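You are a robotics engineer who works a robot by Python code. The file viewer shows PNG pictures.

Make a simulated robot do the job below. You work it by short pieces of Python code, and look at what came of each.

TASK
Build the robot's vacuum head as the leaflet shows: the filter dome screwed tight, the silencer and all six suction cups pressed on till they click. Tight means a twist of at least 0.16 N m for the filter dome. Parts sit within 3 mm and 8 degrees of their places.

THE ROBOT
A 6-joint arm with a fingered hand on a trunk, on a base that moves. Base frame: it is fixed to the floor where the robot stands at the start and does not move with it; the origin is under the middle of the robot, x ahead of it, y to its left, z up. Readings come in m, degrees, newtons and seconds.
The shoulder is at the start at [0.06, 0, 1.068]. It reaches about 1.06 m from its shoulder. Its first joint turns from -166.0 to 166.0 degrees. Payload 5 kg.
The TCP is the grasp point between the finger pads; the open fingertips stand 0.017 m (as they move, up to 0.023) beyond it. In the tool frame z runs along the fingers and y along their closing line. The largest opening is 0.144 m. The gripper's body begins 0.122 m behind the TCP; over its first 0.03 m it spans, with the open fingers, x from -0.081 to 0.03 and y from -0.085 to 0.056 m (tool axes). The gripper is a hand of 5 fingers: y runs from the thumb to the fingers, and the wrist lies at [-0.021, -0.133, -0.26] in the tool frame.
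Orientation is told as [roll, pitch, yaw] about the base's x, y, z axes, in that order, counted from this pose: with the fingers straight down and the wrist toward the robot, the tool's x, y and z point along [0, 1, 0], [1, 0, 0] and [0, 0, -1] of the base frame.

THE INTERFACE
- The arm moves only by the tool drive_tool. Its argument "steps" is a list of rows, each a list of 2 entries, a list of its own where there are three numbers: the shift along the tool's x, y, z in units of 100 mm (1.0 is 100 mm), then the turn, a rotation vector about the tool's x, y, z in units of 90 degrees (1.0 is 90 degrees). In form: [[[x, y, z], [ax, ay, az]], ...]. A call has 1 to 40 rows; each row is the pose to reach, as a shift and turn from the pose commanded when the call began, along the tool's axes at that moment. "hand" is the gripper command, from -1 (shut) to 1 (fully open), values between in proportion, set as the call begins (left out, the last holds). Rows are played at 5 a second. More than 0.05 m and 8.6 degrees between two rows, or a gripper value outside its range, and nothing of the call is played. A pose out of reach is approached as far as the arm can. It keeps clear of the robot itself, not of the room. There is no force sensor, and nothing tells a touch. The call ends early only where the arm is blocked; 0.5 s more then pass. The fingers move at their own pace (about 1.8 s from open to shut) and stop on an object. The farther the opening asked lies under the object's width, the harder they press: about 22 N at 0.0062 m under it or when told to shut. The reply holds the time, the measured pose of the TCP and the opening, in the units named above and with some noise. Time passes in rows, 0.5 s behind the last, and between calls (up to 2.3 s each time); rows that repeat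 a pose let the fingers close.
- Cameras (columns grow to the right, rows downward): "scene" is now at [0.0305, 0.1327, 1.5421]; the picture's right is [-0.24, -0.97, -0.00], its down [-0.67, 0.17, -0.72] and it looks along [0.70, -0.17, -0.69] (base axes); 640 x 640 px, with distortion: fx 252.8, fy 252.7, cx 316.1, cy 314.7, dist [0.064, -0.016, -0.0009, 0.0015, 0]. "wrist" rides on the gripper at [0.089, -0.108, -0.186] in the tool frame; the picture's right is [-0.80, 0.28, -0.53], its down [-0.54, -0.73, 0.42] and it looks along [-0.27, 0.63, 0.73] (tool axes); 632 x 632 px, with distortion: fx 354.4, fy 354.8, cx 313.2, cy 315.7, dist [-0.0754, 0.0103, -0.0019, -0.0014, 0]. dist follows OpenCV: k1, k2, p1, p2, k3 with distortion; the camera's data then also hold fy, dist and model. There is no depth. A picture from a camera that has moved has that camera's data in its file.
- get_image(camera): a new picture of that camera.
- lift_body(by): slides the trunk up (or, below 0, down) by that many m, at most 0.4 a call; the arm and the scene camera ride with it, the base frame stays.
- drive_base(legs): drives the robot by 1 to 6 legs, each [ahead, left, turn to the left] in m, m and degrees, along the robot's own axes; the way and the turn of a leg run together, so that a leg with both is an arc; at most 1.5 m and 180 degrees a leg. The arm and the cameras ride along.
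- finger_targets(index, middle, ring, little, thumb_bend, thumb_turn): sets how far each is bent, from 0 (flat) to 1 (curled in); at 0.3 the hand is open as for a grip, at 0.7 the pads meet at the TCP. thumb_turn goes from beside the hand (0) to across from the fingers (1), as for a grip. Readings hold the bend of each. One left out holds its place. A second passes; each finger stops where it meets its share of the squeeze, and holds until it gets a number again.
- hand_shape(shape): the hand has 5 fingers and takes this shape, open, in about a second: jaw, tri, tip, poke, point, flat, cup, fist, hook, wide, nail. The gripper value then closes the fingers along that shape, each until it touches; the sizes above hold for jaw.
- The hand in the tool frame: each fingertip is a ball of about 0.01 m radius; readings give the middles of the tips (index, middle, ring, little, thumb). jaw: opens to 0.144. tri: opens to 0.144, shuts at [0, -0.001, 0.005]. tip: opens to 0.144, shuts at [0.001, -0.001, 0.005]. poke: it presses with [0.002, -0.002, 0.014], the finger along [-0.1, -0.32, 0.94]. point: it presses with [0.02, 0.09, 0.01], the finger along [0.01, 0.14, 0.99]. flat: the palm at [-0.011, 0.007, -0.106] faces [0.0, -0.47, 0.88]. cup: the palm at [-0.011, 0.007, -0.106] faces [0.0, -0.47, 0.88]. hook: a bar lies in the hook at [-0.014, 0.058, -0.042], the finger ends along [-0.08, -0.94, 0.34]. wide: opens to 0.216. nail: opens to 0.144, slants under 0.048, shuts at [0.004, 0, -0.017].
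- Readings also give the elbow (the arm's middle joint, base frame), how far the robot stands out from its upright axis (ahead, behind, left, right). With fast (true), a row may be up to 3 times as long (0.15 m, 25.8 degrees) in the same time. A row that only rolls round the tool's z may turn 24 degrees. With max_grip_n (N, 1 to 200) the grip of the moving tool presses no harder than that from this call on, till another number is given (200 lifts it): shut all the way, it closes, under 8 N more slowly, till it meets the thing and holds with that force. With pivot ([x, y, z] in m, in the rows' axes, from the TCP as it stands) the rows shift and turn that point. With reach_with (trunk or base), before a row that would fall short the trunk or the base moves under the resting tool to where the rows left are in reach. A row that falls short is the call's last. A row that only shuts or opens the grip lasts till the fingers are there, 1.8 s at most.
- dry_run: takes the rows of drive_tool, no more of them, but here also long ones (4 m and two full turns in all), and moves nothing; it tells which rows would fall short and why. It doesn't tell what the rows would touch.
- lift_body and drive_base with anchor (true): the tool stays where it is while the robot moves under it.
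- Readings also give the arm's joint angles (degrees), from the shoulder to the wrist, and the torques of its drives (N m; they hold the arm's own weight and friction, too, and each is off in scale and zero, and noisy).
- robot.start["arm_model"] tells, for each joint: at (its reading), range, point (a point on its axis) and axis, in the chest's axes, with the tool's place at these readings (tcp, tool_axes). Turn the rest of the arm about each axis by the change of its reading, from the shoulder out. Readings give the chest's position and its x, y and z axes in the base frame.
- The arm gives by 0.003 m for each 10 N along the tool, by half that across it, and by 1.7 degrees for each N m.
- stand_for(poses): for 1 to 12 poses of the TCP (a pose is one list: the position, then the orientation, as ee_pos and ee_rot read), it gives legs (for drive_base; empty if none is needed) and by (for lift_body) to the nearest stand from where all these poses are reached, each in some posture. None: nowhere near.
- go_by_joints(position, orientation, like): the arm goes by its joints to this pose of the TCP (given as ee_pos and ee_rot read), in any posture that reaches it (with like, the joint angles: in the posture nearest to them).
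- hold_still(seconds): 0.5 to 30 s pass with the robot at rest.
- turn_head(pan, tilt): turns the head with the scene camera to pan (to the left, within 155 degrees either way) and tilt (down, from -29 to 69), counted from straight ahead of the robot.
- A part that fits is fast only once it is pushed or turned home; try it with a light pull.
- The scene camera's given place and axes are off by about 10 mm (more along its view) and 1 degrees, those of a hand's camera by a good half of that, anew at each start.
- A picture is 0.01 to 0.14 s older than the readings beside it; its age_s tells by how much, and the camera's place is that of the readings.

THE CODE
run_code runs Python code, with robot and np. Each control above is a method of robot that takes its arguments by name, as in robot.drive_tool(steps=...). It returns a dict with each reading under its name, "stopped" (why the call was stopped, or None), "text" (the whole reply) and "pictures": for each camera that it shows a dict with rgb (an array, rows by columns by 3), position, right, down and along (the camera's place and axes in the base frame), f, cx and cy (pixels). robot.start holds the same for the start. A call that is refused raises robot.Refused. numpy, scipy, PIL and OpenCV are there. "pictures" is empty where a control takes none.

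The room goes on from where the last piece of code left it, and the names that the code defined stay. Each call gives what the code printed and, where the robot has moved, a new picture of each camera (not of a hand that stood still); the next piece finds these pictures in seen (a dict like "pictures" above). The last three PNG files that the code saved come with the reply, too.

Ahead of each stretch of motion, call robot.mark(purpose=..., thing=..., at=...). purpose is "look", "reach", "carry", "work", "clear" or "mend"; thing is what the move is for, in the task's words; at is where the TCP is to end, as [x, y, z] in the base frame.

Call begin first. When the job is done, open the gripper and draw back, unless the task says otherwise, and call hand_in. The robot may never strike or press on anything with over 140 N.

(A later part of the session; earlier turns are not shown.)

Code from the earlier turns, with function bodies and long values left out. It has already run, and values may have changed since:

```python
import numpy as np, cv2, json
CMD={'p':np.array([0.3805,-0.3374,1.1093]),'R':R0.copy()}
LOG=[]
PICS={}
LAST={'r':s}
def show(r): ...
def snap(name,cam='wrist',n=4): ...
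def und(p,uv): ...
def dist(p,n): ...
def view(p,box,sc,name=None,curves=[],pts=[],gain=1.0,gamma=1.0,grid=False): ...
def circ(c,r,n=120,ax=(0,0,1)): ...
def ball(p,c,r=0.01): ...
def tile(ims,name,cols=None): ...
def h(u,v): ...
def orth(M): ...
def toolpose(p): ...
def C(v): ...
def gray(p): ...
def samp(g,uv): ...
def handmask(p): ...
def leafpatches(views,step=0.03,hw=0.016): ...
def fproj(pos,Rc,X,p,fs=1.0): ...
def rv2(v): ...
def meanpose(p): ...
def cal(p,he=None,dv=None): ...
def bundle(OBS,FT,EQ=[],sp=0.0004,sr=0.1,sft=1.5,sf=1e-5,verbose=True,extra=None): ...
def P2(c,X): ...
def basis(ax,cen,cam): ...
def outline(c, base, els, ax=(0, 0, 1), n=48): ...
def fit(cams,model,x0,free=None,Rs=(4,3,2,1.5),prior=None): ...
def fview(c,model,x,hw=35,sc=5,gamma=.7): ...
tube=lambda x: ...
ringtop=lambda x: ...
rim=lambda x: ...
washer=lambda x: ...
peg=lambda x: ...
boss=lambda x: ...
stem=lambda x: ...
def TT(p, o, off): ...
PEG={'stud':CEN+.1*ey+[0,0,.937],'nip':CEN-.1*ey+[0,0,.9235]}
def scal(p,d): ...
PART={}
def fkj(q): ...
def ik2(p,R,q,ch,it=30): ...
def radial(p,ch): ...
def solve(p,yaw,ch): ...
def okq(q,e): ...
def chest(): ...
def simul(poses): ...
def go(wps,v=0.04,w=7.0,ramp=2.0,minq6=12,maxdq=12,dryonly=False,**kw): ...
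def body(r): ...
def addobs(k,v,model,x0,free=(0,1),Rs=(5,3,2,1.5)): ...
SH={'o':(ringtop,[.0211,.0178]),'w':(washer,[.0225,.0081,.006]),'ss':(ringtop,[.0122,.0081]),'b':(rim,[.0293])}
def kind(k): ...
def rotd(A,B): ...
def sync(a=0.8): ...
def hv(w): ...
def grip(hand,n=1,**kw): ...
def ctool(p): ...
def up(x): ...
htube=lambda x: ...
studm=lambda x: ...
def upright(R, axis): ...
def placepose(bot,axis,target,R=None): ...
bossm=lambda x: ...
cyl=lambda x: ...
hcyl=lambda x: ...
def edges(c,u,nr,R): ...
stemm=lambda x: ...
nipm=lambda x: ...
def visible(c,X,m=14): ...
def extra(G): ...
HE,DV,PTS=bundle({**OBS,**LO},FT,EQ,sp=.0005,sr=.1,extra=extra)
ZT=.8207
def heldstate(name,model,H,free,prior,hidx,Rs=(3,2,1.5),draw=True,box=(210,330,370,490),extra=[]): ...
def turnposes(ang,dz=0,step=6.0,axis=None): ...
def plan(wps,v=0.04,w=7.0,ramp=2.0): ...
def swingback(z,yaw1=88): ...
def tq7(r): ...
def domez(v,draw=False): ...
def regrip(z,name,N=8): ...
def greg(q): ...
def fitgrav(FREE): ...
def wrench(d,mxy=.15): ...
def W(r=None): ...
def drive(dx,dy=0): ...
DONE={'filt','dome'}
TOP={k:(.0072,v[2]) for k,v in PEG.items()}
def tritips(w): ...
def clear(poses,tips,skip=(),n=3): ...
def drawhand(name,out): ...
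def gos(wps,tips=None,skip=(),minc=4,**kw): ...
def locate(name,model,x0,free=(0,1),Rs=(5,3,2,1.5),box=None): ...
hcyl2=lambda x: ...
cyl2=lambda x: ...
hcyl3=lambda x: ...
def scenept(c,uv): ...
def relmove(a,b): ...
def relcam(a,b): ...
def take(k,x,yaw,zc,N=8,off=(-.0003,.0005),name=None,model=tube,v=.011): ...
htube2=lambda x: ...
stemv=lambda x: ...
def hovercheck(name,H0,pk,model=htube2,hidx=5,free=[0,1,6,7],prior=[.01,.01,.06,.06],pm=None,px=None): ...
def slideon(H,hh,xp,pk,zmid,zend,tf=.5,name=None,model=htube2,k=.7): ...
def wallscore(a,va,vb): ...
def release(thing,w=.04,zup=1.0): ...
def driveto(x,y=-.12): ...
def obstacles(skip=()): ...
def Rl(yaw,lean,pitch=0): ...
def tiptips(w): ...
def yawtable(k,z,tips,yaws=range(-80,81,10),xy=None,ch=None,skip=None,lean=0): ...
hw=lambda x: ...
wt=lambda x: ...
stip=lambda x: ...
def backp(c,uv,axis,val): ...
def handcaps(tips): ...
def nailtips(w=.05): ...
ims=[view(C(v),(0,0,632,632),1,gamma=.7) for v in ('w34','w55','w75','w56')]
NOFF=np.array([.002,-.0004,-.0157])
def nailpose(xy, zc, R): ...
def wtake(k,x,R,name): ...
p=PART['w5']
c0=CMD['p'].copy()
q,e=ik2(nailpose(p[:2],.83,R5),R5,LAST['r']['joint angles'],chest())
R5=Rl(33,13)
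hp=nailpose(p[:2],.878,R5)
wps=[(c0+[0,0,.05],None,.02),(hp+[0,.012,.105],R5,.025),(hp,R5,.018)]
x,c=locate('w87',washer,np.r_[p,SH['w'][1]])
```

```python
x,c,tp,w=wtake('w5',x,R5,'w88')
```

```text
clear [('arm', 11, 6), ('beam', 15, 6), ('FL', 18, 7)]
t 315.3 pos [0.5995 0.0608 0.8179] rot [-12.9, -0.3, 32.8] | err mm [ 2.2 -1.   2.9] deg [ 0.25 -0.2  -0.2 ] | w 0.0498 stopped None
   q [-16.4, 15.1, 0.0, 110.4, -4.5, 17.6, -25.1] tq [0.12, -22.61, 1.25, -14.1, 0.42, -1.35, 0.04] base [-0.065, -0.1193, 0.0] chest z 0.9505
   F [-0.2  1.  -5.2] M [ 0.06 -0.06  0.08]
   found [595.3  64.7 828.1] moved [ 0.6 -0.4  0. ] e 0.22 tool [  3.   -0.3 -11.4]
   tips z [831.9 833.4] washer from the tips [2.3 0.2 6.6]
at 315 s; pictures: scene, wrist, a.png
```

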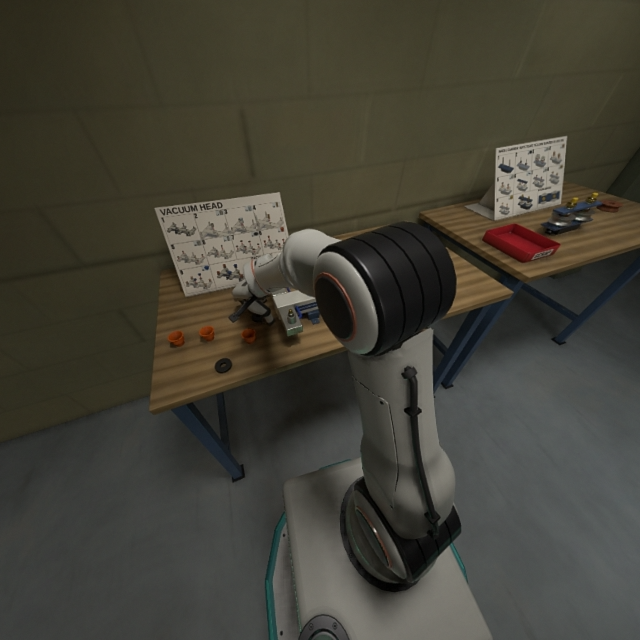

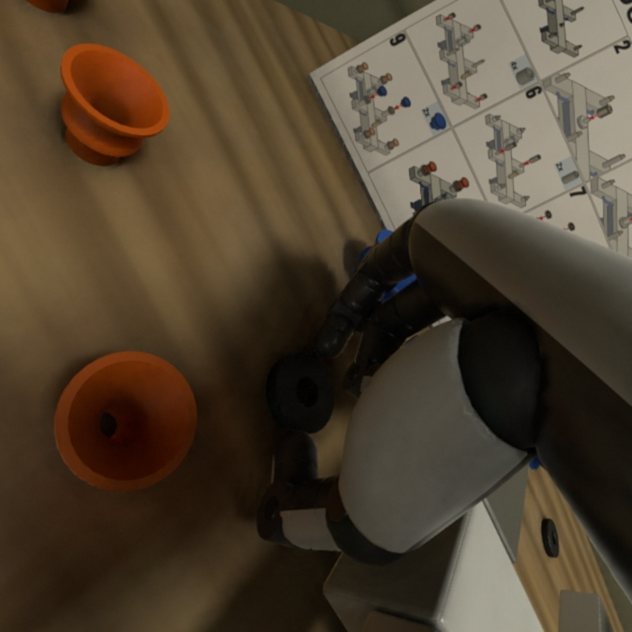

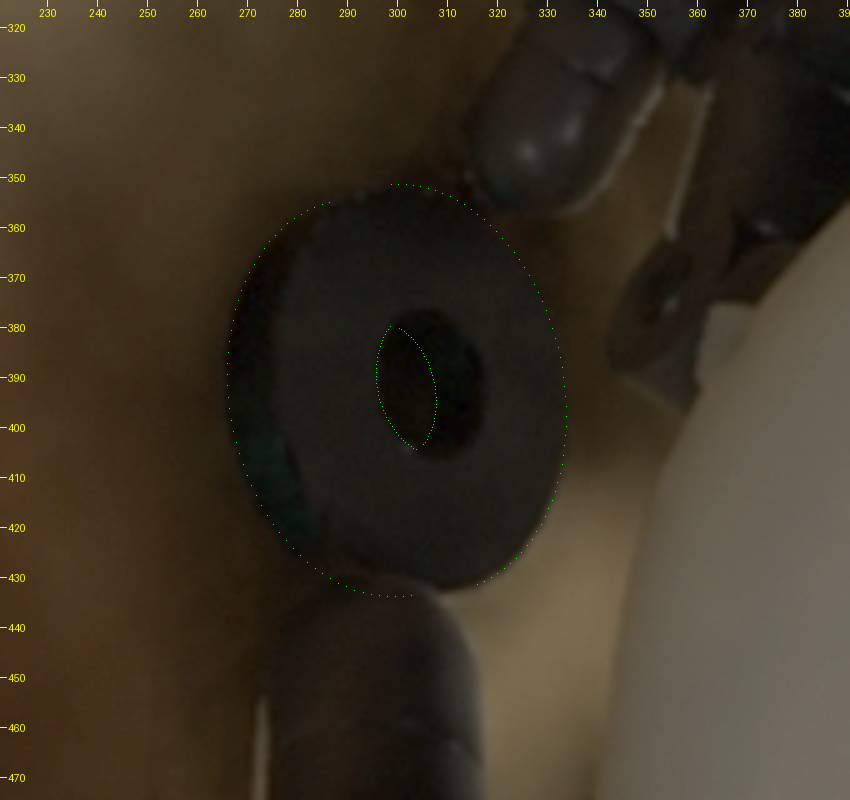

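```python
def wlift(k,x,pk,name,dz=.03,d=(0,0)):
    r=grip(-1,max_grip_n=5);W()
    x2,c=locate(name+'a',washer,x,Rs=(3,2,1.5));DONE.add(k)
    a=c['TR'].T@np.array([0,0,1.]);H0=np.r_[c['TR'].T@(x2[:3]-c['T'])+[0,0,.0005],.0228,.0081,.0074,a[0]/-a[2],a[1]/-a[2]]
    robot.mark(purpose='carry',thing='washer',at=[*PEG[pk][:2],PEG[pk][2]-.025])
    r=go([(CMD['p']+[*d,dz],None,.008)],ramp=1.5);W();sync()
    return wheld(name,H0)
def wheld(name,H0,pz=.001,draw=True):
    p=snap(name,n=8);ct=ctool(p)
    H,e=fit([ct],hw,H0,free=[0,1,2,6,7],prior=[.005,.005,pz*.3,.15,.15],Rs=(4,3,2,1.5));print('   H0',(H0[:3]*1e3).round(1),np.degrees(np.arctan(H0[-2:])).round(1),'H',(H[:3]*1e3).round(1),np.degrees(np.arctan(H[-2:])).round(1),round(e,2),'w',LAST['r']['gripper_width'])
    if draw: view(ct,(235,315,385,465),6,'a.png',curves=[outline(ct,*hw(H),n=120)[0]],gamma=.55,grid=True)
    return H
H=wlift('w5',x,'NL','w89')
```

```text
t 316.0 pos [0.6001 0.0602 0.8164] rot [-13.0, -0.3, 32.8] | err mm [ 2.8 -1.6  1.4] deg [ 0.16 -0.25 -0.2 ] | w 0.0396 stopped None
   q [-16.4, 15.2, 0.0, 110.5, -4.5, 17.5, -25.1] tq [0.17, -23.52, 0.88, -14.68, 0.18, -1.17, -0.05] base [-0.065, -0.1192, 0.1] chest z 0.9505
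   tips [[0.0028, 0.0299, -0.0154], [-0.0127, -0.0054, -0.0673], [0.0022, -0.0314, -0.0165]]
   F [-2.   0.  -2.7] M [-0.01 -0.01  0.15]
   found [596.4  65.9 828.1] moved [1.1 1.2 0. ] e 0.18 tool [  3.   -0.1 -12.2]
t 317.8 pos [0.5983 0.0601 0.8444] rot [-12.9, 0.0, 32.9] | err mm [ 1.  -1.7 -0.6] deg [ 0.08  0.05 -0.1 ] | w 0.0382 stopped None
   q [-16.5, 12.9, 0.0, 109.0, -6.1, 22.2, -25.9] tq [0.88, -25.34, 1.93, -17.56, 0.28, -1.85, 0.09] base [-0.065, -0.1192, 0.0] chest z 0.9504
   F [-0.3 -0.2  0.6] M [ 0.02  0.   -0.06]
   H0 [  3.   -0.1 -11.7] [-13.    0.3] H [  3.6  -0.6 -11.6] [-10.3  -3.7] 0.14 w 0.0382
at 318 s; pictures: scene, wrist, a.png
```

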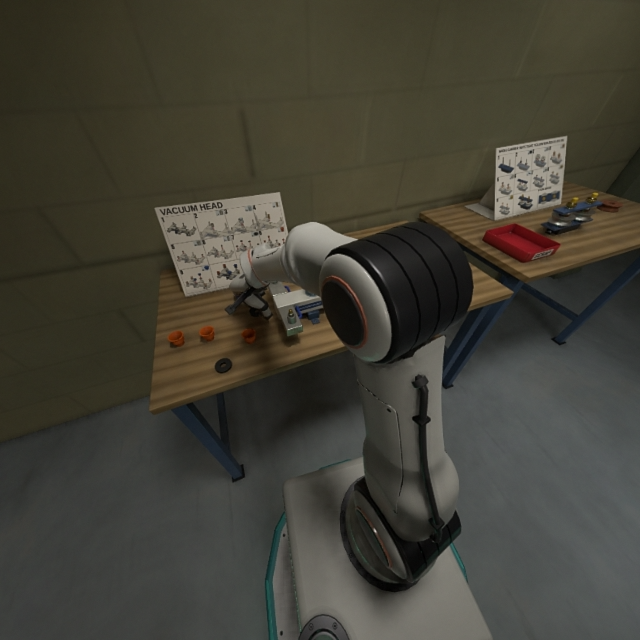

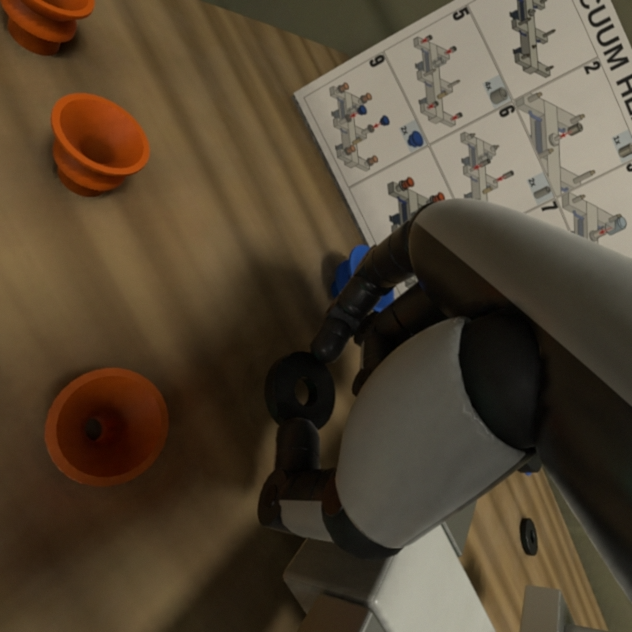

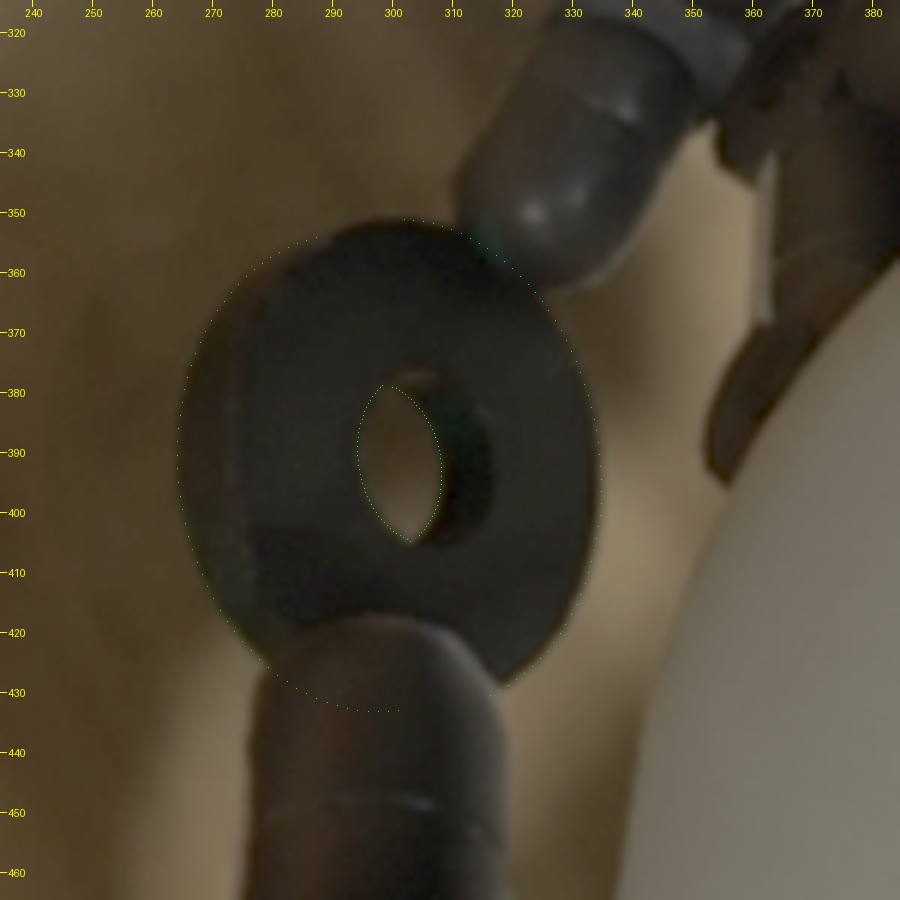

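```python
print(LAST['r']['fingertips'][0],LAST['r']['fingertips'][4])
SPT={k:(.9287,.0235) if k[1]!='M' else (.9589,.0537) for k in ('FL','NL','FR','NR','FM','NM')}
def whover(H,pk,R0,via,name,v=.03):
    bot=H[:3]-up(H)*.0074;pp,R=placepose(bot,up(H),PEG[pk]+[0,0,.055],R0)
    r=gos(via(pp,R)+[(pp+[0,0,.008],R,v),(pp,R,.01)],skip=[pk]);sync()
    H=wheld(name,H,draw=False);c=C(name);ct=ctool(PICS[name])
    xs,e=fit([c],tube,np.r_[PEG[pk][:2],SPT[pk][0],.0122,.0081,SPT[pk][1]],free=[0,1],prior=[.003,.003],Rs=(4,3,2,1.5))
    xt,e2=fit([c],stip,np.r_[xs[:2],PEG[pk][2]],free=[0,1],prior=[.002,.002],Rs=(2,1.5));print('   spacer',((xs[:2]-PEG[pk][:2])*1e3).round(2),round(e,2),'tip',((xt[:2]-PEG[pk][:2])*1e3).round(2),round(e2,2))
    view(c,(195,335,355,475),6,'a.png',curves=[outline(ct,*hw(H),n=120)[0],(outline(c,*stip(xt),n=60)[0],'red'),(outline(c,*tube(xs),n=60)[0],'cyan')],gamma=.65,grid=True)
    return H,.4*xs[:2]+.4*xt[:2]+.2*PEG[pk][:2]
c0=CMD['p'].copy()
H,xy=whover(H,'NL',Rl(20,10),lambda pp,R:[(c0+[-.005,.012,.06],None,.018),([.57,.06,.985],Rl(28,11),.025)],'w90',v=.025)
```

```text
[0.0029, 0.0289, -0.0158] [0.0028, -0.0307, -0.0181]
   clear [('arm', 13, 7), ('FL', 18, 7), ('beam', 23, 9)]
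t 322.1 pos [ 0.4699 -0.0372  1.0021] rot [-10.2, 3.7, 20.0] | err mm [1.7 0.6 1.1] deg [0.07 0.11 0.  ] | w 0.0384 stopped None
   q [-10.4, -14.7, 0.0, 114.7, -17.9, 53.0, -25.4] tq [-0.14, -13.17, 1.1, -18.6, -0.07, -1.69, 0.11] base [-0.065, -0.1192, 0.0] chest z 0.951
   H0 [  3.6  -0.6 -11.6] [-10.3  -3.7] H [ 2.9  0.5 -9.2] [-8.8 -4.5] 0.22 w 0.0384
   spacer [-0.38 -0.98] 0.32 tip [-0.69 -0.  ] 0.21
at 322 s; pictures: scene, wrist, a.png
```

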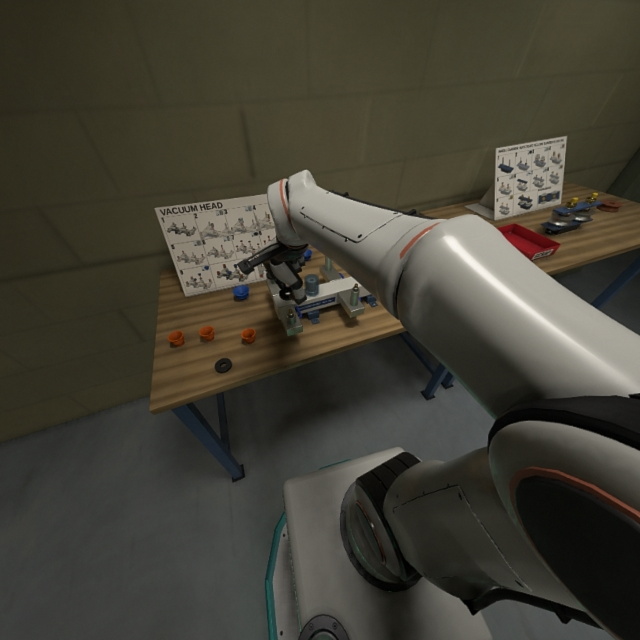

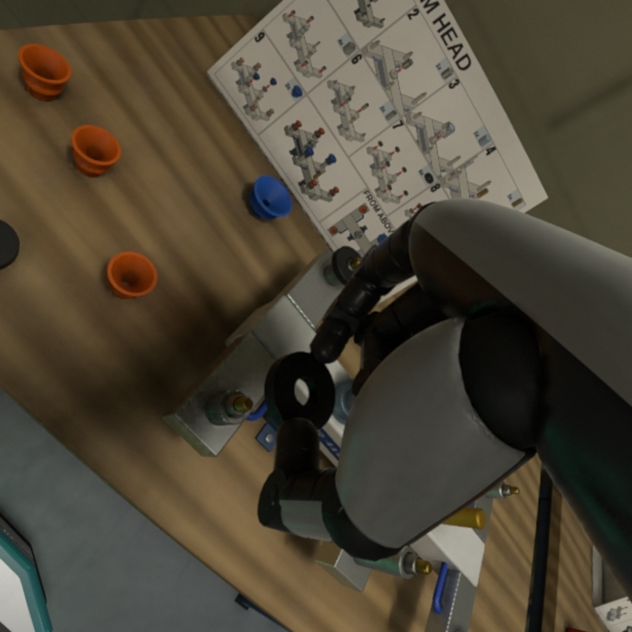

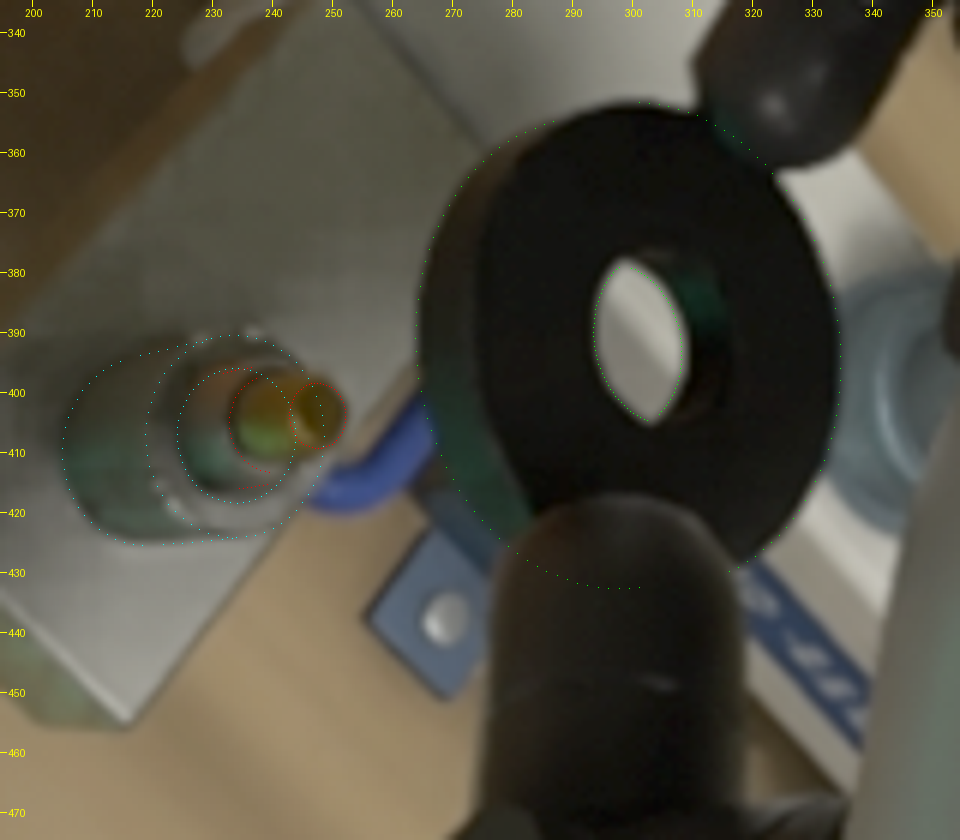

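```python
def wfit(name,H0,z=None):
    ct=ctool(PICS[name]);H0=H0.copy()
    if z is not None:
        d=H0[:3]-ct['position'];H0[:3]+=d*(z-H0[2])/d[2]
    H,e=fit([ct],hw,H0,free=[0,1,6,7],prior=[.005,.005,.05,.05],Rs=(3,2,1.5));return H
def wput(H,xy,pk,name):
    bot=H[:3]-up(H)*.0074;zt=PEG[pk][2]
    pp,R=placepose(bot,up(H),np.r_[xy,zt-.008])
    r=go([(pp+[0,0,.014],R,.012),(pp,R,.006)],ramp=1.5);w=W()
    snap(name+'a',n=6);c=C(name+'a');H2=wfit(name+'a',H);b=c['T']+c['TR']@(H2[:3]-up(H2)*.0074)
    print('   H',(H2[:3]*1e3).round(1),np.degrees(np.arctan(H2[-2:])).round(1),'bottom',(b*1e3).round(1),'off',((b[:2]-xy)*1e3).round(1))
    im1=view(c,(255,345,355,445),6,curves=[outline(ctool(PICS[name+'a']),*hw(H2),n=120)[0],(outline(c,*stip(np.r_[xy,zt]),n=60)[0],'red')],gamma=.55,grid=True)
    if w[2]<-3.5 or np.linalg.norm(H2[:3]-H[:3])>.0015 or np.linalg.norm(b[:2]-xy)>.0035: im1.save('a.png');print('CHECK');return False,H2
    d=(xy-b[:2])*.75;c0=CMD['p'].copy();dz=SPT[pk][0]+.0012-b[2]
    r=go([(c0+[*d,-.001],None,.003),(c0+[*d,dz],None,.005)],ramp=1.2);w=W()
    snap(name,n=6);c=C(name);H3=wfit(name,H2);b=c['T']+c['TR']@(H3[:3]-up(H3)*.0074)
    print('   H',(H3[:3]*1e3).round(1),np.degrees(np.arctan(H3[-2:])).round(1),'bottom',(b*1e3).round(1),'off',((b[:2]-xy)*1e3).round(1))
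    im2=view(c,(255,345,355,445),6,curves=[outline(ctool(PICS[name]),*hw(H3),n=120)[0],(outline(c,*stip(np.r_[xy,zt]),n=60)[0],'red')],gamma=.55,grid=True);tile([im1,im2],'a.png')
    return True,H3
H=wfit('w90',H,z=-.0116);print(H[:3],np.degrees(H[-2:]))
ok,H=wput(H,xy,'NL','w91')
```

```text
[ 0.0038 -0.0008 -0.0116] [-9.3072 -3.0874]
t 324.0 pos [ 0.4683 -0.0393  0.9367] rot [-9.4, 2.8, 20.1] | err mm [ 0.3 -1.3 -1.3] deg [-0.08 -0.29  0.07] | w 0.0384 stopped None
   q [-9.4, -13.6, 0.0, 123.3, -12.8, 40.8, -23.1] tq [0.72, -14.33, 1.34, -18.42, 0.15, -1.57, 0.03] base [-0.065, -0.1192, 0.0] chest z 0.951
   F [-0.8 -0.1  0.6] M [0.02 0.01 0.01]
   H [  3.8  -0.6 -11.6] [-11.2  -3.8] bottom [466.5 -33.4 939.8] off [ 0.7 -0.6]
t 325.3 pos [ 0.4673 -0.0391  0.9283] rot [-9.3, 2.7, 20.1] | err mm [-0.2 -1.6  0.3] deg [ 0.05 -0.35  0.06] | w 0.0384 stopped None
   q [-9.4, -13.3, 0.0, 124.2, -12.6, 39.3, -22.5] tq [1.03, -13.99, 1.31, -18.1, 0.08, -1.57, -0.03] base [-0.065, -0.1192, 0.1] chest z 0.951
   F [-0.6 -0.5 -0. ] M [0.04 0.03 0.06]
   H [  3.5  -0.6 -11.6] [-13.2  -4.3] bottom [465.5 -33.1 931.3] off [-0.4 -0.2]
at 325 s; pictures: scene, wrist, a.png
```

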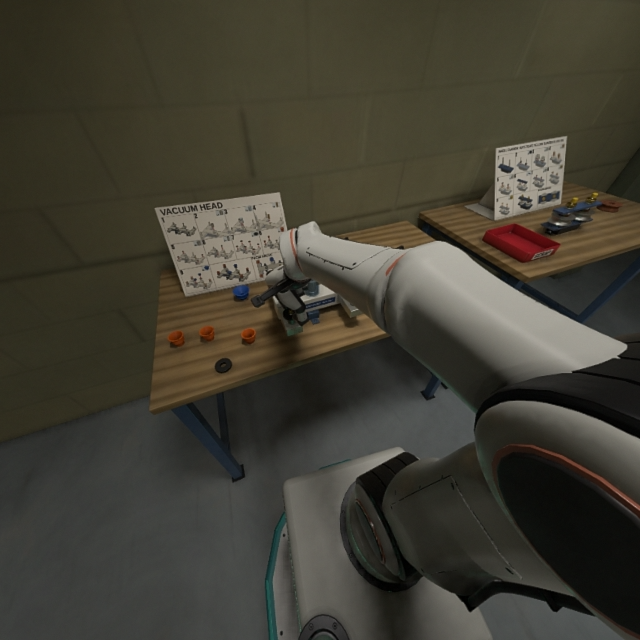

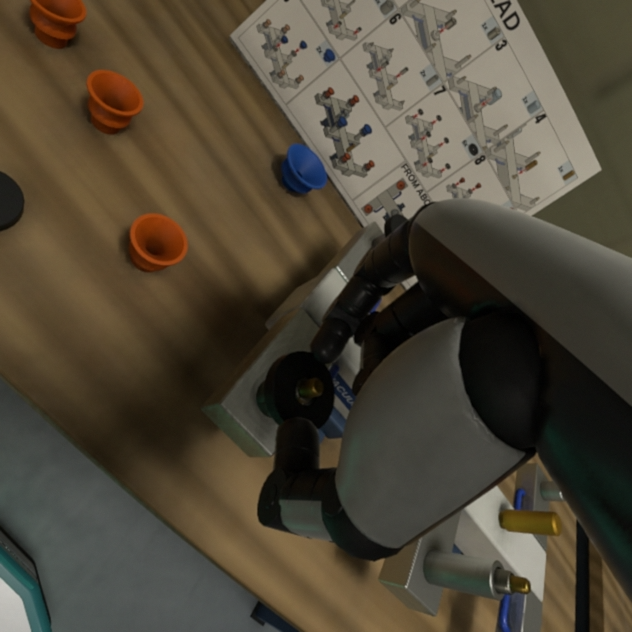

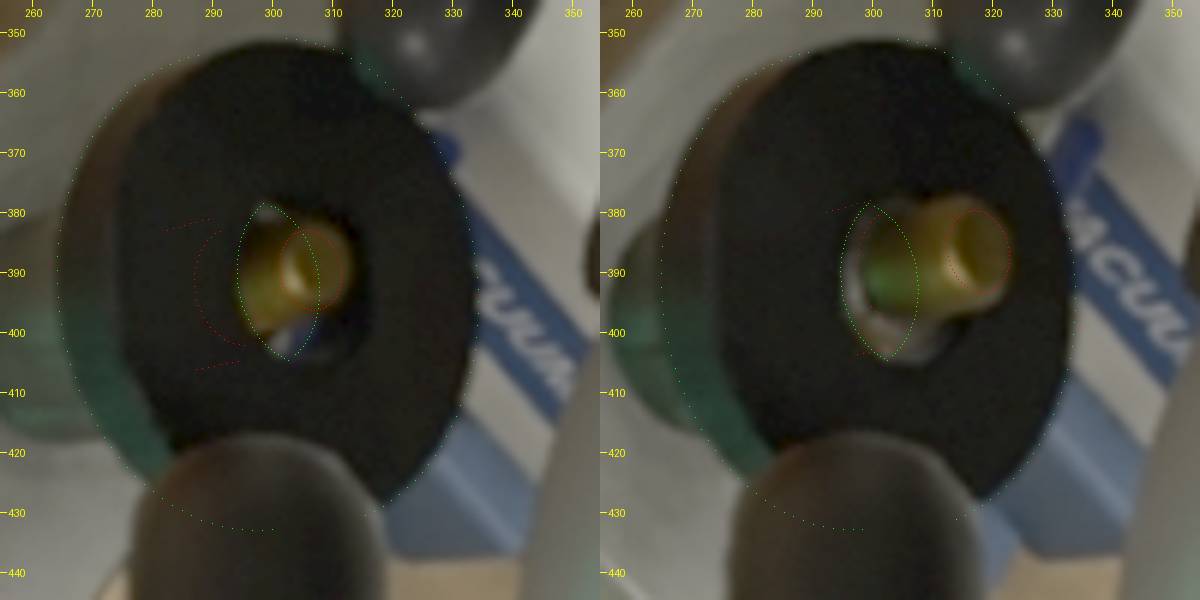

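```python
def wrel(pk,xy,name):
    release('washer',w=.056,zup=PEG[pk][2]+.03);TOP[pk]=(.0229,PEG[pk][2]+.0005)
    p=snap(name,n=6);c=C(name)
    xw,e=fit([c],washer,np.r_[xy,SPT[pk][0]+.0074,SH['w'][1]],free=[0,1,2],Rs=(3,2,1.5));print('   seated',(xw[:3]*1e3).round(1),'expected top',round((SPT[pk][0]+.0074)*1e3,1),round(e,2))
    view(c,(235,315,385,465),4,'b.png',curves=[outline(c,*washer(xw),n=120)[0]],gamma=.6,grid=True);return abs(xw[2]-SPT[pk][0]-.0074)<.0028
ok=wrel('NL',xy,'w92')
p=PART['w6']
for yw in (-10,0,10,50): 
    R=Rl(yw,0);q,e=solve(nailpose(p[:2],.83,R),yw,chest());print(yw,q.round())
if ok:
    R6=Rl(0,0);hp=nailpose(p[:2],.878,R6);c0=CMD['p'].copy()
    robot.mark(purpose='reach',thing='washer',at=list(nailpose(p[:2],.83,R6)))
    r=gos([(c0+[0,0,.05],None,.02),(hp+[.003,-.02,.105],R6,.04),(hp,R6,.02)],skip=['w6'],tips=nailtips(.056));sync()
    x,c=locate('w93',washer,np.r_[p,SH['w'][1]])
```

```text
tips [[0.0011, 0.0381, -0.0088], [-0.0127, -0.0046, -0.0677], [-0.001, -0.0394, -0.0106]]
   seated [466.3 -33.6 936.2] expected top 936.1 0.13
-10 [-45.   6.   0. 123. -62.  47.  80.]
0 [-43.   3.   0. 126. -60.  37.  72.]
10 [-40.   2.   0. 127. -53.  28.  61.]
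50 [-27.   3.   0. 125.  35.  25. -65.]
   clear [('NL', 4, 8), ('arm', 29, 0), ('beam', 41, 0)]
t 330.3 pos [0.426  0.1757 0.8624] rot [-0.2, 0.2, 0.1] | err mm [ 1.5 -0.5  0.1] deg [-0.2  0.2  0.1] | w 0.0557 stopped None
   q [-42.9, -1.2, 0.0, 122.8, -53.3, 43.5, 60.8] tq [0.84, -17.96, 1.35, -16.52, -1.24, -0.85, 0.07] base [-0.065, -0.1192, 0.0] chest z 0.951
   found [424.  178.  828.1] moved [-0.1 -0.2  0. ] e 0.2 tool [ 1.5 -0.9 34.3]
at 330 s; pictures: scene, wrist, b.png, a.png
```

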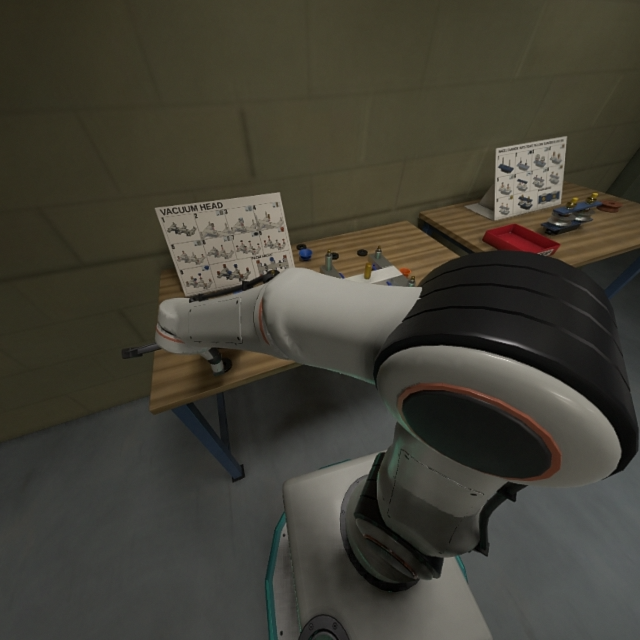

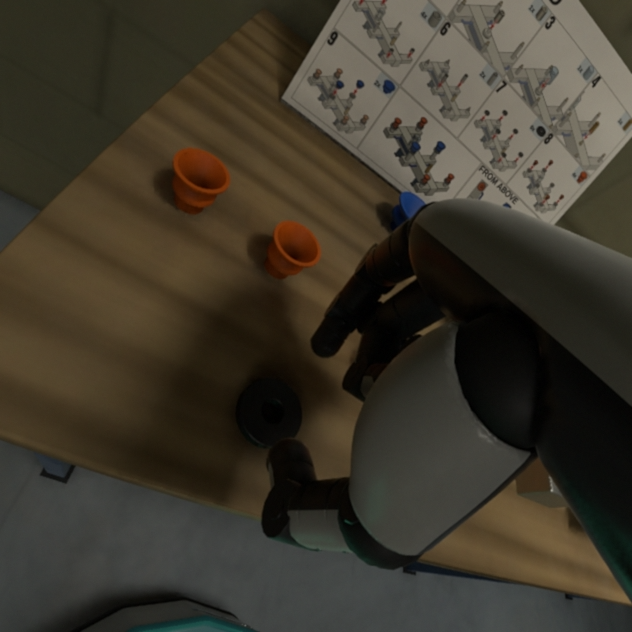

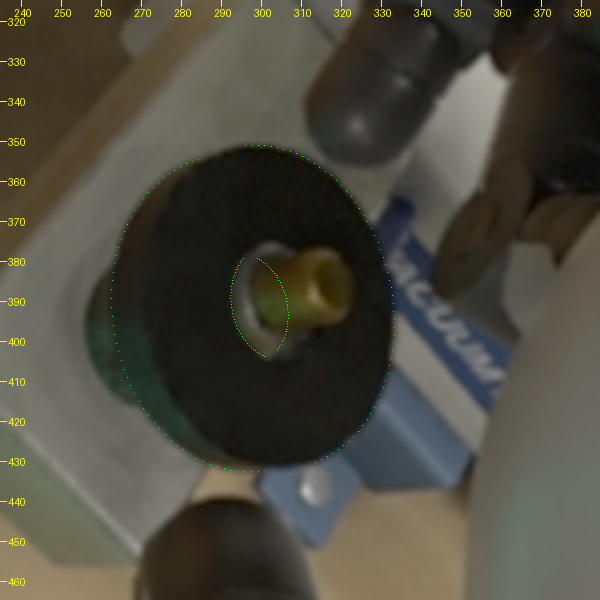

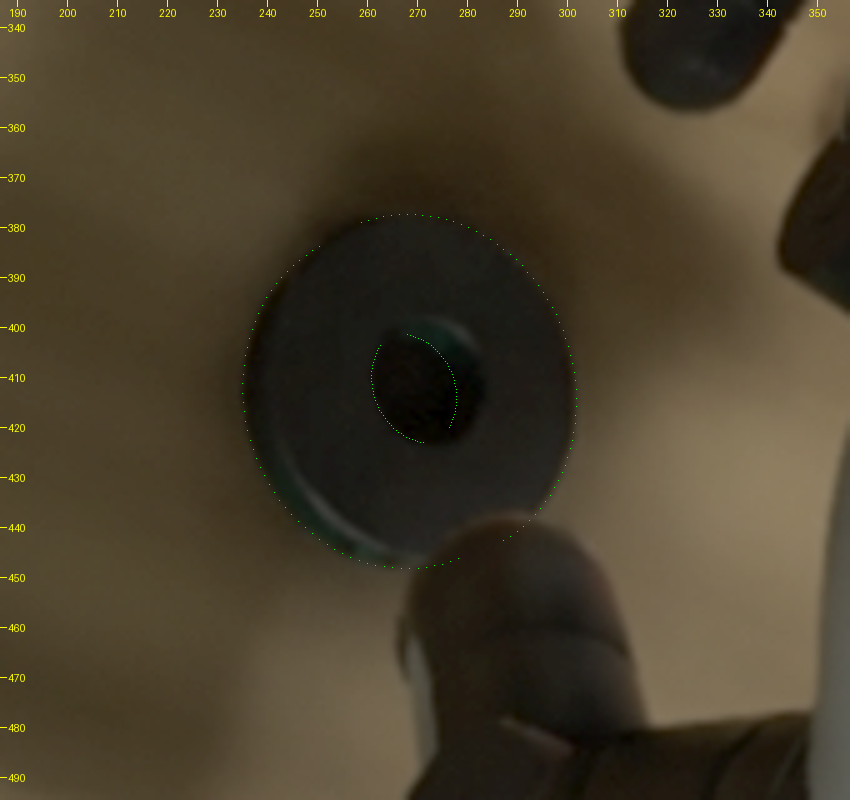

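```python
x,c,tp,w=wtake('w6',x,R6,'w94')
if tp[:,2].max()<.8335 and w[2]>-9: H=wlift('w6',x,'NM','w95')
```

```text
clear [('o3', 27, 7), ('o2', 30, 17), ('o1', 100, 17)]
t 332.2 pos [0.4255 0.1774 0.8161] rot [0.1, -0.2, -0.3] | err mm [1.1 1.4 2. ] deg [ 0.1 -0.2 -0.3] | w 0.0493 stopped None
   q [-43.1, 2.8, 0.0, 126.0, -60.1, 37.8, 72.9] tq [-0.5, -16.21, 1.17, -12.75, -0.49, -0.49, -0.08] base [-0.065, -0.1193, 0.0] chest z 0.9511
   F [-1.6  1.3 -6.4] M [ 0.02 -0.04  0.1 ]
   found [424.4 178.2 828.1] moved [0.4 0.2 0. ] e 0.24 tool [  0.9  -0.9 -11.6]
   tips z [831.8 832.2] washer from the tips [-1.   0.5  6.3]
t 332.9 pos [0.4248 0.1771 0.8141] rot [0.1, -0.1, -0.3] | err mm [ 0.4  1.1 -0. ] deg [ 0.1 -0.1 -0.3] | w 0.0418 stopped None
   q [-43.1, 3.0, 0.0, 126.0, -60.1, 37.7, 72.9] tq [1.78, -17.19, 0.85, -14.32, -0.93, -0.25, -0.12] base [-0.065, -0.1192, 0.1] chest z 0.9509
   tips [[0.003, 0.0305, -0.0155], [-0.0127, -0.0046, -0.0677], [0.002, -0.0318, -0.0174]]
   F [ 1.6 -0.8 -4.4] M [0.06 0.07 0.09]
   found [424.6 178.9 828.1] moved [0.2 0.7 0. ] e 0.24 tool [  1.6  -0.7 -14.2]
t 334.5 pos [0.4246 0.1778 0.8435] rot [-0.2, 0.1, -0.3] | err mm [ 0.2  1.8 -0.6] deg [-0.2  0.1 -0.3] | w 0.0413 stopped None
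   q [-43.1, 0.4, 0.0, 124.2, -55.9, 41.4, 65.7] tq [1.18, -18.8, 1.38, -17.11, -1.06, -0.7, -0.12] base [-0.065, -0.1192, 0.0] chest z 0.9509
   F [ 0.1 -0.4  0.9] M [0.04 0.13 0.13]
   H0 [  1.6  -0.7 -13.7] [0.1 0.2] H [  1.2   0.4 -13.7] [ 0.1 -0.4] 0.16 w 0.0413
at 335 s; pictures: scene, wrist, a.png
```

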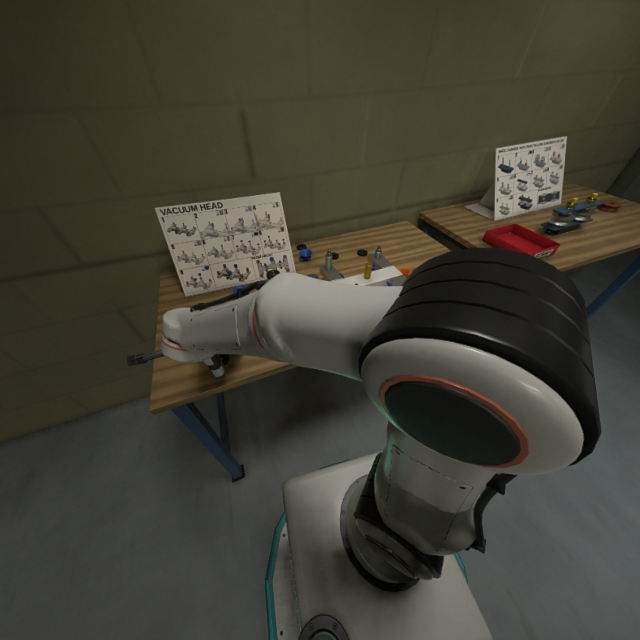

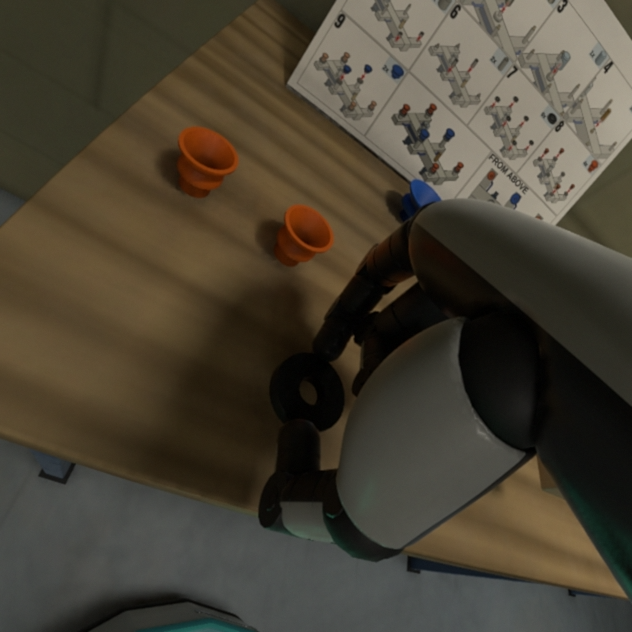

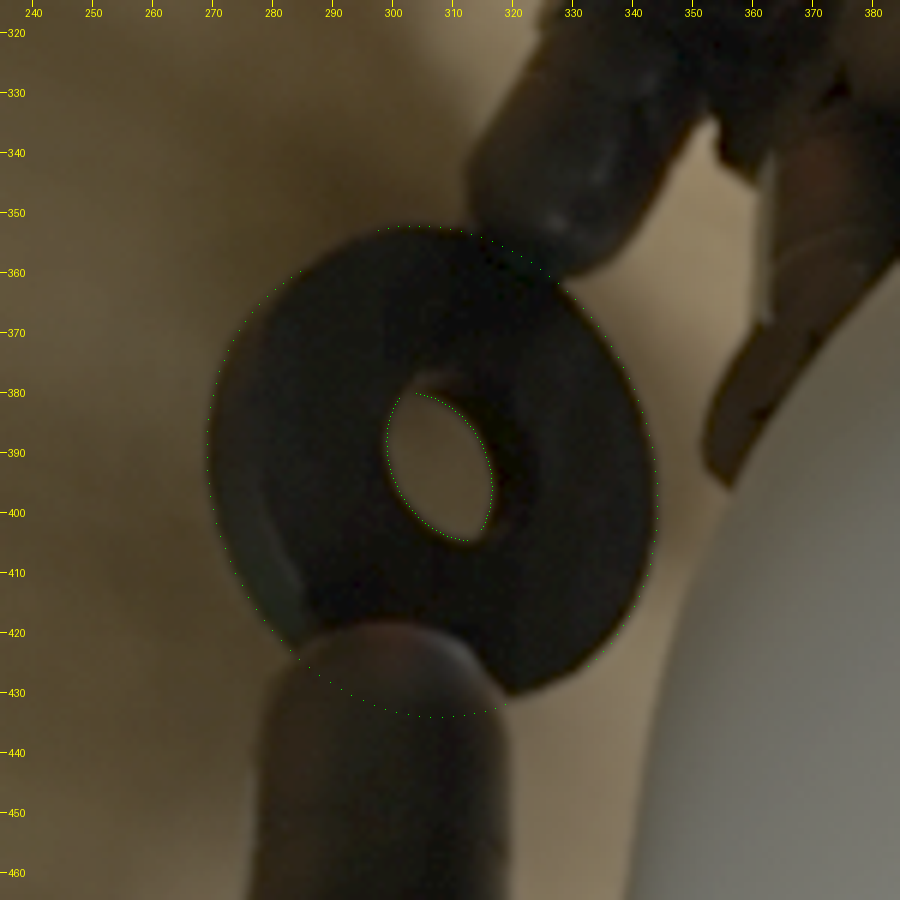

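```python
c0=CMD['p'].copy();z0=H[2]
H,xy=whover(H,'NM',Rl(0,0),lambda pp,R:[(c0+[.005,-.005,.09],None,.025),([.475,.02,1.03],None,.04)],'w96',v=.04)
H=wfit('w96',H,z=z0);print(H[:3],np.degrees(H[-2:]))
if np.linalg.norm(xy-PEG['NM'][:2])<.002: ok,H=wput(H,xy,'NM','w97')
```

```text
clear [('o2', 48, 1), ('o3', 49, 7), ('NL', 86, 7)]
t 338.6 pos [ 0.4896 -0.2348  1.0287] rot [0.1, 0.3, 0.1] | err mm [ 0.8 -2.7  0.9] deg [-0.04 -0.05  0.1 ] | w 0.0412 stopped None
   q [21.1, -10.6, 0.0, 108.3, 1.6, 57.1, -43.7] tq [0.37, -16.44, 1.04, -18.41, 0.89, -1.24, -0.02] base [-0.065, -0.1192, 0.0] chest z 0.951
   H0 [  1.2   0.4 -13.7] [ 0.1 -0.4] H [  0.1   2.1 -10.4] [ 3.2 -2.2] 0.34 w 0.0412
   spacer [ 0.33 -0.17] 0.34 tip [ 0.26 -0.46] 0.27
[ 0.0014  0.0003 -0.0137] [ 2.6951 -2.377 ]
t 340.4 pos [ 0.4888 -0.2325  0.963 ] rot [2.7, 2.2, 0.4] | err mm [ 0.3 -0.5 -1.8] deg [ 0.01 -0.17  0.19] | w 0.0412 stopped None
   q [22.0, -7.6, 0.0, 114.3, 8.2, 50.4, -46.2] tq [0.68, -17.75, 1.61, -18.87, 1.17, -1.04, -0.1] base [-0.065, -0.1192, 0.0] chest z 0.9509
   F [-0.4 -0.   1.6] M [ 0.02 -0.02  0.15]
   H [  1.2   0.4 -13.7] [-0.2  0.4] bottom [ 489.5 -231.4  969.5] off [ 0.  -0.2]
t 341.4 pos [ 0.4886 -0.2315  0.9541] rot [2.8, 2.1, 0.3] | err mm [ 0.1  0.4 -1.3] deg [ 0.11 -0.27  0.09] | w 0.0409 stopped None
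   q [21.9, -7.3, 0.0, 115.3, 9.1, 48.9, -46.5] tq [0.97, -16.2, 1.05, -17.54, 1.12, -1.16, -0.06] base [-0.065, -0.1192, 0.0] chest z 0.951
   F [ 1.  -0.4 -1.8] M [ 0.07 -0.05  0.07]
   H [  1.1   0.2 -13.7] [ 1.5 -0.2] bottom [ 489.9 -230.7  960.9] off [0.5 0.5]
at 341 s; pictures: scene, wrist, a.png
```

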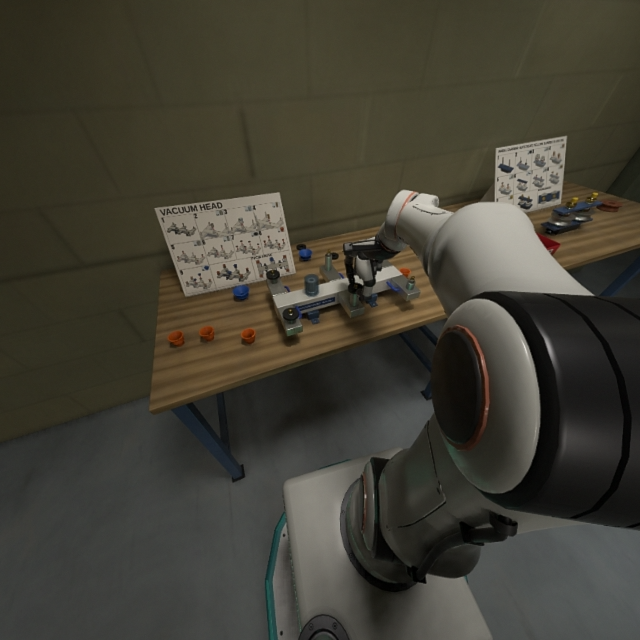

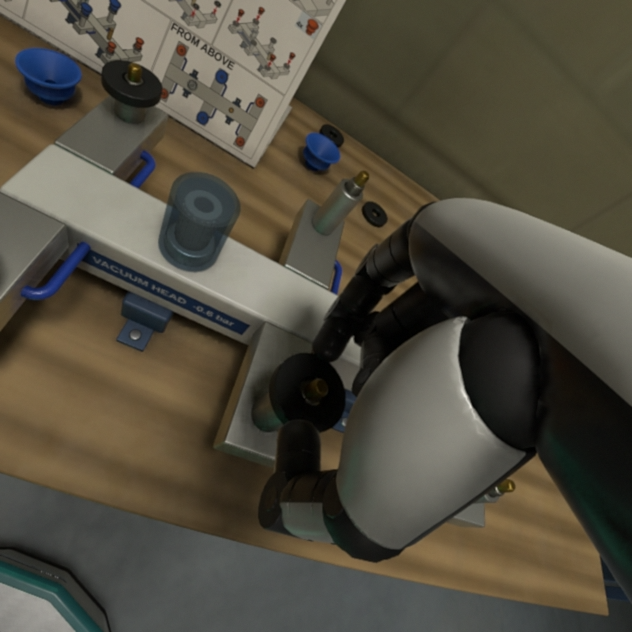

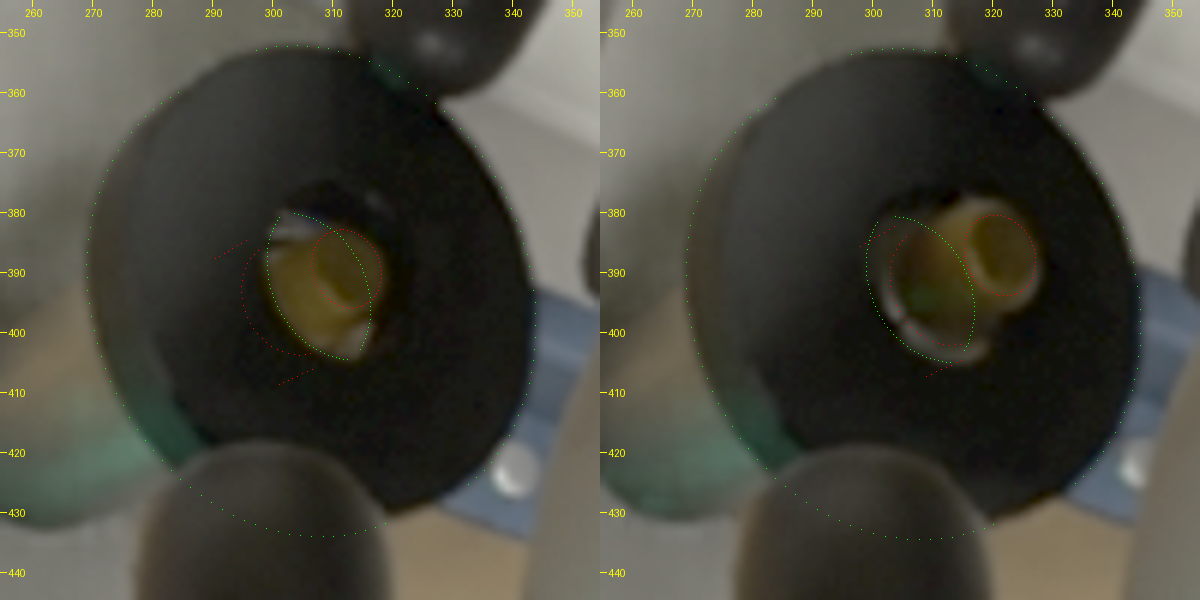

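```python
ok=wrel('NM',xy,'w98')
s=snap('s98',cam='scene',n=8)
im1=view(s,(455,125,585,235),5,gamma=.7)
im2=view(C('w98'),(230,60,360,170),5,gamma=.7)
im3=view(C('w57'),(130,60,390,280),2,gamma=.7)
im4=view(C('w53'),(60,60,320,280),2,gamma=.7)
tile([im1,im2,im3,im4],'a.png',2)
```

```text
tips [[0.001, 0.0384, -0.0096], [-0.0132, -0.0054, -0.0669], [-0.0005, -0.0396, -0.0112]]
   seated [ 491.2 -231.2  966.8] expected top 966.3 0.17
at 343 s; pictures: scene, wrist, b.png, a.png
```

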